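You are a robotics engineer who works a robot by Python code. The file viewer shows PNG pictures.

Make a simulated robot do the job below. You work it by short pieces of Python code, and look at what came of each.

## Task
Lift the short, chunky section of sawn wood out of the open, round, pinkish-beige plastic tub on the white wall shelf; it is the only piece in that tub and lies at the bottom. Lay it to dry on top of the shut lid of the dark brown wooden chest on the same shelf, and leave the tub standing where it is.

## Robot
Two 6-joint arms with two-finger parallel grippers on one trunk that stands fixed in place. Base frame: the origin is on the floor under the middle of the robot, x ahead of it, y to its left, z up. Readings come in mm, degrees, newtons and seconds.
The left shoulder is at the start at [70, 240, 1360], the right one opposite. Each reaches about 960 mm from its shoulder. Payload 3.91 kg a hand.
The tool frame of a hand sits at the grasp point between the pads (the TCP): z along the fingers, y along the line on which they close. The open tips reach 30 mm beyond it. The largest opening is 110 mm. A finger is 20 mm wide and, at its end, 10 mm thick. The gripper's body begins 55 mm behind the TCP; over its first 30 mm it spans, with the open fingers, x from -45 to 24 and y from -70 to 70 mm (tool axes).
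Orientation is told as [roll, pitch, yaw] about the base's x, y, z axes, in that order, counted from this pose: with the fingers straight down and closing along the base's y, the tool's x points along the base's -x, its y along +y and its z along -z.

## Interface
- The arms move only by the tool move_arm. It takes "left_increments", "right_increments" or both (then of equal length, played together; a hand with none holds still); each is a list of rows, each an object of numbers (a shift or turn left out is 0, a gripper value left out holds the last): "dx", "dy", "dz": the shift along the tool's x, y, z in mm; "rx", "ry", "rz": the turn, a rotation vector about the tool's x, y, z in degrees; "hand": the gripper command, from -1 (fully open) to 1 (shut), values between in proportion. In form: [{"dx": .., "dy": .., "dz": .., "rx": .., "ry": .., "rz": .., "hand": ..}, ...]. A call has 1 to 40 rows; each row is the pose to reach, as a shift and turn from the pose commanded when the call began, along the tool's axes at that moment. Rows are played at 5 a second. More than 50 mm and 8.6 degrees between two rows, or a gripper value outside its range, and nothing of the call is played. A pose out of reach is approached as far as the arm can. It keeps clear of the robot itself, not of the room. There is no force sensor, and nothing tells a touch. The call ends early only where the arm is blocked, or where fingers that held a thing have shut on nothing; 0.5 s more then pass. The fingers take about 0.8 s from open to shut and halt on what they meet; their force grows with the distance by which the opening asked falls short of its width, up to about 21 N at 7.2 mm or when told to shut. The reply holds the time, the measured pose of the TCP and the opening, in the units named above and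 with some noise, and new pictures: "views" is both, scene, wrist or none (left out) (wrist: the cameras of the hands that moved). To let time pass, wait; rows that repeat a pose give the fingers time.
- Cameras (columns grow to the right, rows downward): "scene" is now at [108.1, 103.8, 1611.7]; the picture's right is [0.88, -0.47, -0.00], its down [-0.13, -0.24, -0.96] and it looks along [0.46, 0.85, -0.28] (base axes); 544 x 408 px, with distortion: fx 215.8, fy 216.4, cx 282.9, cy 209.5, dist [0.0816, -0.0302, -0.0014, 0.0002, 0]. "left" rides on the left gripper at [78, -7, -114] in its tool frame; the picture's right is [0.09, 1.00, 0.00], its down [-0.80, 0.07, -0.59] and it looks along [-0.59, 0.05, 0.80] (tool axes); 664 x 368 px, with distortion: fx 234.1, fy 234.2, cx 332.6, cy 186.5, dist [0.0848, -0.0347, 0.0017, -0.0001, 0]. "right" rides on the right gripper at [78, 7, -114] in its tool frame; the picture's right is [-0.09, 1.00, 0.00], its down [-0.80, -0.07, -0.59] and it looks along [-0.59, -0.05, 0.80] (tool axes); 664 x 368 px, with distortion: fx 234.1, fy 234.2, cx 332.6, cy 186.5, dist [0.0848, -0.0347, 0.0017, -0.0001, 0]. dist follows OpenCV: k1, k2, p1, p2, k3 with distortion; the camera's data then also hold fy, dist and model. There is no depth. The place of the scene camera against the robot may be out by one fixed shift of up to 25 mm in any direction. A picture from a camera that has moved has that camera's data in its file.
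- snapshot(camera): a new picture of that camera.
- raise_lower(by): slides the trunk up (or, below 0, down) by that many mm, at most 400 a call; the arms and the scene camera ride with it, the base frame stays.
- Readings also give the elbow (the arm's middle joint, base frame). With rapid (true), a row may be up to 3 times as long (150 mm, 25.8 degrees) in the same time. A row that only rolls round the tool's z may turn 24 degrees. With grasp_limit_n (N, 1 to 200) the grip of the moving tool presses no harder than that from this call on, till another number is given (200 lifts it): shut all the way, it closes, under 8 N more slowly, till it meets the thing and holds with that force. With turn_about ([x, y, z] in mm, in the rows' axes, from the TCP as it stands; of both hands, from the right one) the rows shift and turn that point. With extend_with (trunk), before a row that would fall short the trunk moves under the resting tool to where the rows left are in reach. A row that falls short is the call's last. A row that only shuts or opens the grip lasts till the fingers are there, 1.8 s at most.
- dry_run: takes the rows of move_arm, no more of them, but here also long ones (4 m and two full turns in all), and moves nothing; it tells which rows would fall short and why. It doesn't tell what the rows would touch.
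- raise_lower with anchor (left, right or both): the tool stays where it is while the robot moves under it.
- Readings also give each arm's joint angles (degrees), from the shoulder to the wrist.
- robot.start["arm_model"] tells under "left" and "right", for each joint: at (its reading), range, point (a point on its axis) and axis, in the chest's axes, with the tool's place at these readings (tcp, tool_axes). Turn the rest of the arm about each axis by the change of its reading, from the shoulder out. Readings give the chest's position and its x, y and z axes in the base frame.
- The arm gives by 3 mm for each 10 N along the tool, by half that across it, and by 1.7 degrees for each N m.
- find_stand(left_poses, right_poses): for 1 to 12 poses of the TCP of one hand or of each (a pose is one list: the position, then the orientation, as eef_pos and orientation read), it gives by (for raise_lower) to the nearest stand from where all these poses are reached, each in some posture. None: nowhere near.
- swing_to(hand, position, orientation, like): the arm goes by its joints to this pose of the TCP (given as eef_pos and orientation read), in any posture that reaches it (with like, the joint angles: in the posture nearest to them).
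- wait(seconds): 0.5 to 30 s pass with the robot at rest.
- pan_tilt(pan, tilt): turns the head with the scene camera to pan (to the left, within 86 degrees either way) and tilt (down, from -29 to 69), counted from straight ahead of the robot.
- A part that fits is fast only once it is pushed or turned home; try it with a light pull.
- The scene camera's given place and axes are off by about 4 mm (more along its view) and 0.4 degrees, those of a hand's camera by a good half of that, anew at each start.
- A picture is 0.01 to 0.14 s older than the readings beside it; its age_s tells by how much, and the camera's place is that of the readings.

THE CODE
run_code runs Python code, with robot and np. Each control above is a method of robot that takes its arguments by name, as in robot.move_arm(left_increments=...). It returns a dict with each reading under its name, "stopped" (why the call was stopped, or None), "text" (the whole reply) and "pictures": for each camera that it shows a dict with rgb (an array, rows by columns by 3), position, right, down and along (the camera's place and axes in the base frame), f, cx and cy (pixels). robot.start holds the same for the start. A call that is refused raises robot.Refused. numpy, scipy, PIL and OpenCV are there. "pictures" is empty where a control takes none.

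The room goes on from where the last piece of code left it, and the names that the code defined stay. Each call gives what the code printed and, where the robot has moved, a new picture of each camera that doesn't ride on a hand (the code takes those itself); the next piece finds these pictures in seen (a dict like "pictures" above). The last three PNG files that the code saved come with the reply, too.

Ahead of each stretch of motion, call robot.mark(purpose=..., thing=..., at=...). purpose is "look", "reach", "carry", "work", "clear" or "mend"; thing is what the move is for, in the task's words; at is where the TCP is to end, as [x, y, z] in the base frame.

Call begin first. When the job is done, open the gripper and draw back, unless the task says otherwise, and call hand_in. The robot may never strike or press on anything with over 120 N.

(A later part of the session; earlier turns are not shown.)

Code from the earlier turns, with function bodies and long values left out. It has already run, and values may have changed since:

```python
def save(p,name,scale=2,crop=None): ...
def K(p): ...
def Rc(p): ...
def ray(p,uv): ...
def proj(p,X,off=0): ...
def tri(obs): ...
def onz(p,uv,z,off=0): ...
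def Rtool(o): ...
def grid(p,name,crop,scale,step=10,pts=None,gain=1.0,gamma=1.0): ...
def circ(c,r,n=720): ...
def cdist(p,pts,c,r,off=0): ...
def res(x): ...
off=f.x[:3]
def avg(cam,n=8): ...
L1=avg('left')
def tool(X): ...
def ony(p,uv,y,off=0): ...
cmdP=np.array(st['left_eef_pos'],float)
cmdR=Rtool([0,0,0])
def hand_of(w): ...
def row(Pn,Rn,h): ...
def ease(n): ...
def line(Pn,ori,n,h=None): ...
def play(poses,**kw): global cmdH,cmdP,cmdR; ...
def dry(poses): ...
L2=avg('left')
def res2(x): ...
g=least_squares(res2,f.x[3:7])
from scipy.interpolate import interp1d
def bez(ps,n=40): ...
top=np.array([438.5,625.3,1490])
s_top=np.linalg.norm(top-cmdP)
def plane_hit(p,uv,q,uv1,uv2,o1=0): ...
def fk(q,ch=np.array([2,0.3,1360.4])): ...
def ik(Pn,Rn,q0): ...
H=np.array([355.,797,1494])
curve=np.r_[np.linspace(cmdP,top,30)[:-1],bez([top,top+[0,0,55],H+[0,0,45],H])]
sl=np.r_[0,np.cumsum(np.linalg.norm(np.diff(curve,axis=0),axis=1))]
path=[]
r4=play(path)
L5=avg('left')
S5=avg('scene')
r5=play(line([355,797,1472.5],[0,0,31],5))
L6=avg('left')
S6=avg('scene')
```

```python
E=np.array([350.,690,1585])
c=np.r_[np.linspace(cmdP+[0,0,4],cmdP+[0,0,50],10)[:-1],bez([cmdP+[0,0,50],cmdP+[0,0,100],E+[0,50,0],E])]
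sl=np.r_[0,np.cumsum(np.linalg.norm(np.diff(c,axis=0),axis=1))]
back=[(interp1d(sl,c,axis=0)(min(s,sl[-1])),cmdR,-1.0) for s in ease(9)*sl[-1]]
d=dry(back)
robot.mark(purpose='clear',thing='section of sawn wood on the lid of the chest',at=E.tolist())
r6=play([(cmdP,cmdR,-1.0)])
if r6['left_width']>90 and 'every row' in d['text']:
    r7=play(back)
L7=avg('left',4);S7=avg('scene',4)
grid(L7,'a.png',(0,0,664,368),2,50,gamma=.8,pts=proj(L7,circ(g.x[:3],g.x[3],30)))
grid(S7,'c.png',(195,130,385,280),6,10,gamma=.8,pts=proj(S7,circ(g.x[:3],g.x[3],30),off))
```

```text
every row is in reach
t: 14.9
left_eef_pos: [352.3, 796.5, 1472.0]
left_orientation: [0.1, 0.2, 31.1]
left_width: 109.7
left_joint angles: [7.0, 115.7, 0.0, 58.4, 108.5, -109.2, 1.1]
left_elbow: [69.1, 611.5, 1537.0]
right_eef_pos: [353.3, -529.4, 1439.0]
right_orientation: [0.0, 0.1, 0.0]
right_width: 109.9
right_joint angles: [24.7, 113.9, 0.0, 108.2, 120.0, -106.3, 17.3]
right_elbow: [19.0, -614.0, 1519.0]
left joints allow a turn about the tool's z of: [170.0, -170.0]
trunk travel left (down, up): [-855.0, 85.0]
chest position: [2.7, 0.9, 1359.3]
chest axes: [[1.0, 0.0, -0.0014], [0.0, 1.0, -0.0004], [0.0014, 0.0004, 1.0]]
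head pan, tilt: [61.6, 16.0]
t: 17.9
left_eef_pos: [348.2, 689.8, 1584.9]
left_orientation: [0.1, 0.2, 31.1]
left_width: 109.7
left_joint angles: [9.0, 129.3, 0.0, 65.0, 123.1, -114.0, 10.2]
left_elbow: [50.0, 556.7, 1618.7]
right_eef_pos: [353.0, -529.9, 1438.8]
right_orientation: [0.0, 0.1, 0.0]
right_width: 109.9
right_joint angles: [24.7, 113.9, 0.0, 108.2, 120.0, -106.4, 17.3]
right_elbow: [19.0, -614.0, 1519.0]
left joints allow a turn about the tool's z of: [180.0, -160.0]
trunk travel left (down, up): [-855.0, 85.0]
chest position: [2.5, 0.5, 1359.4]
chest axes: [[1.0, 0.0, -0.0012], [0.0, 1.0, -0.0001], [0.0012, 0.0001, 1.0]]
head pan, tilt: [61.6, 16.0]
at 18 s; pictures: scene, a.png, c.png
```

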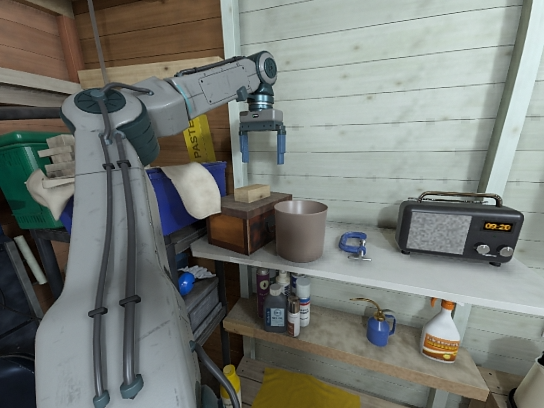

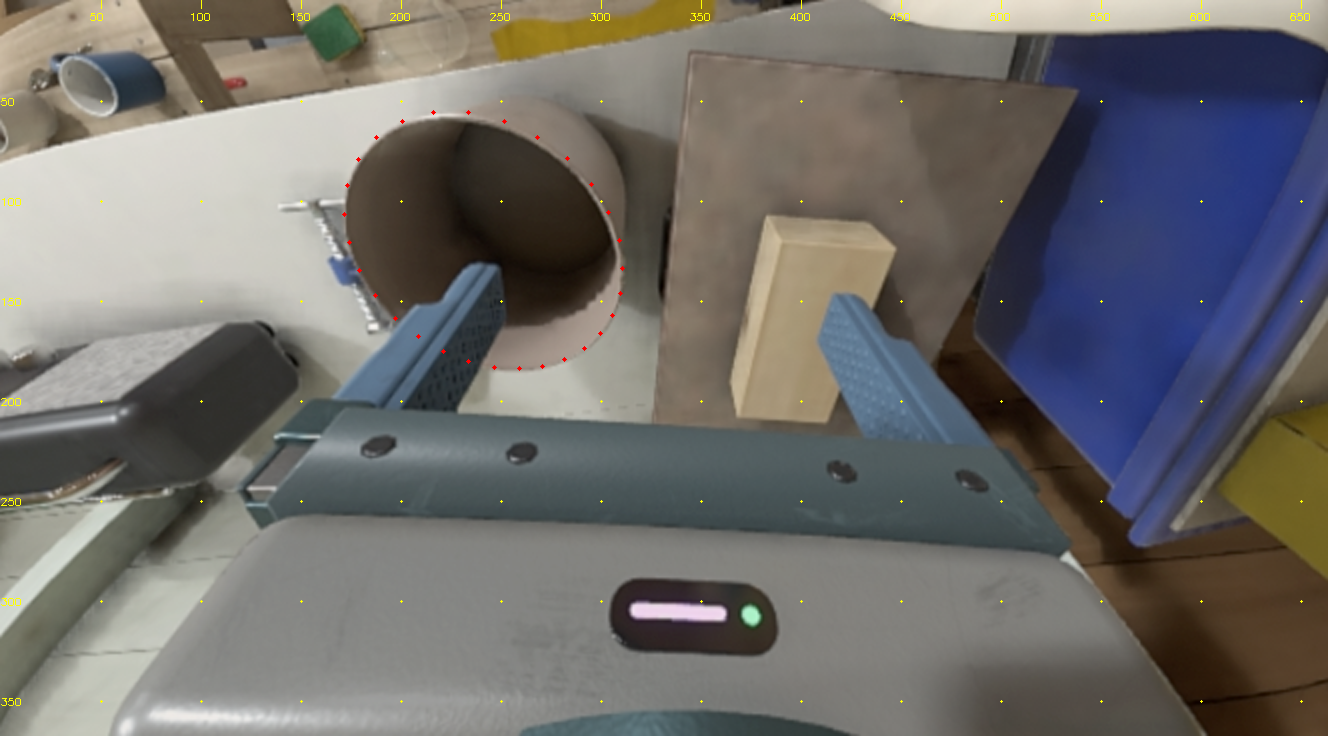

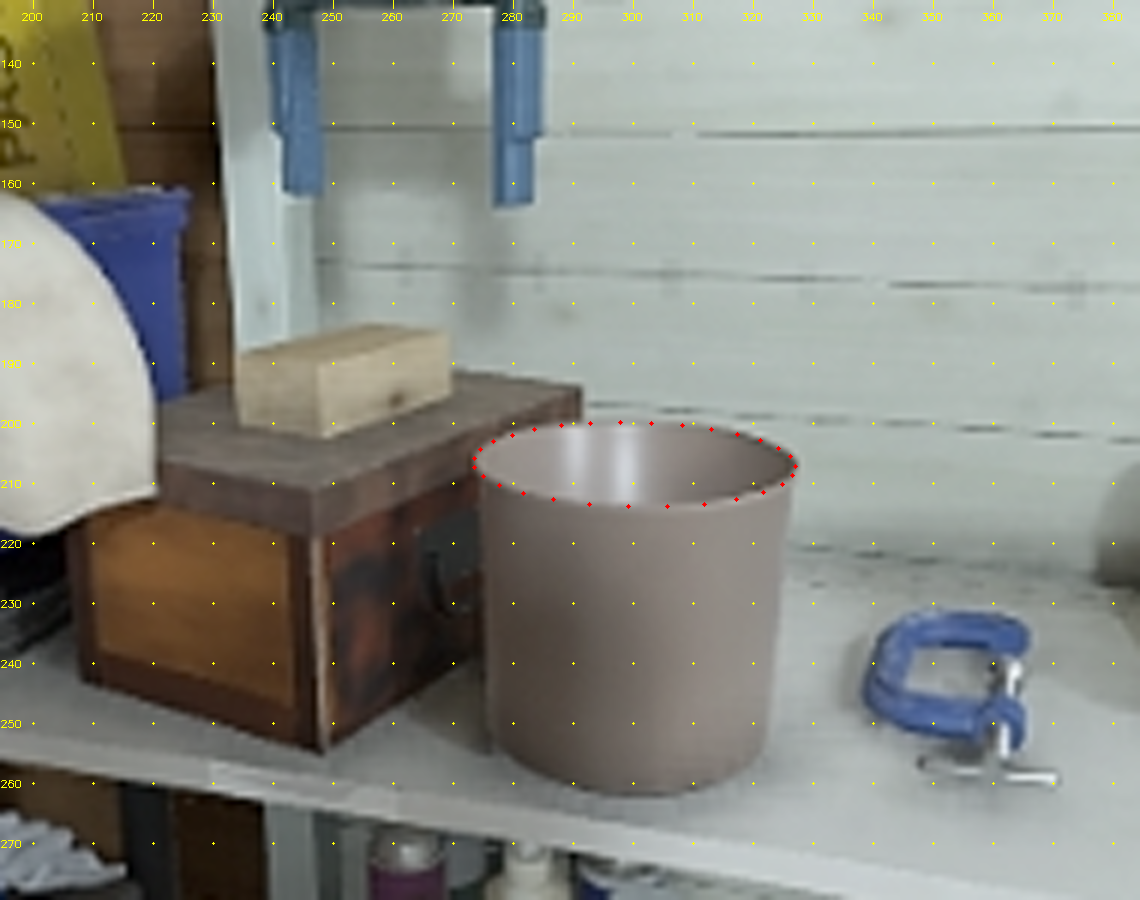

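Request:
hand_in()

```text
Handed in.
```

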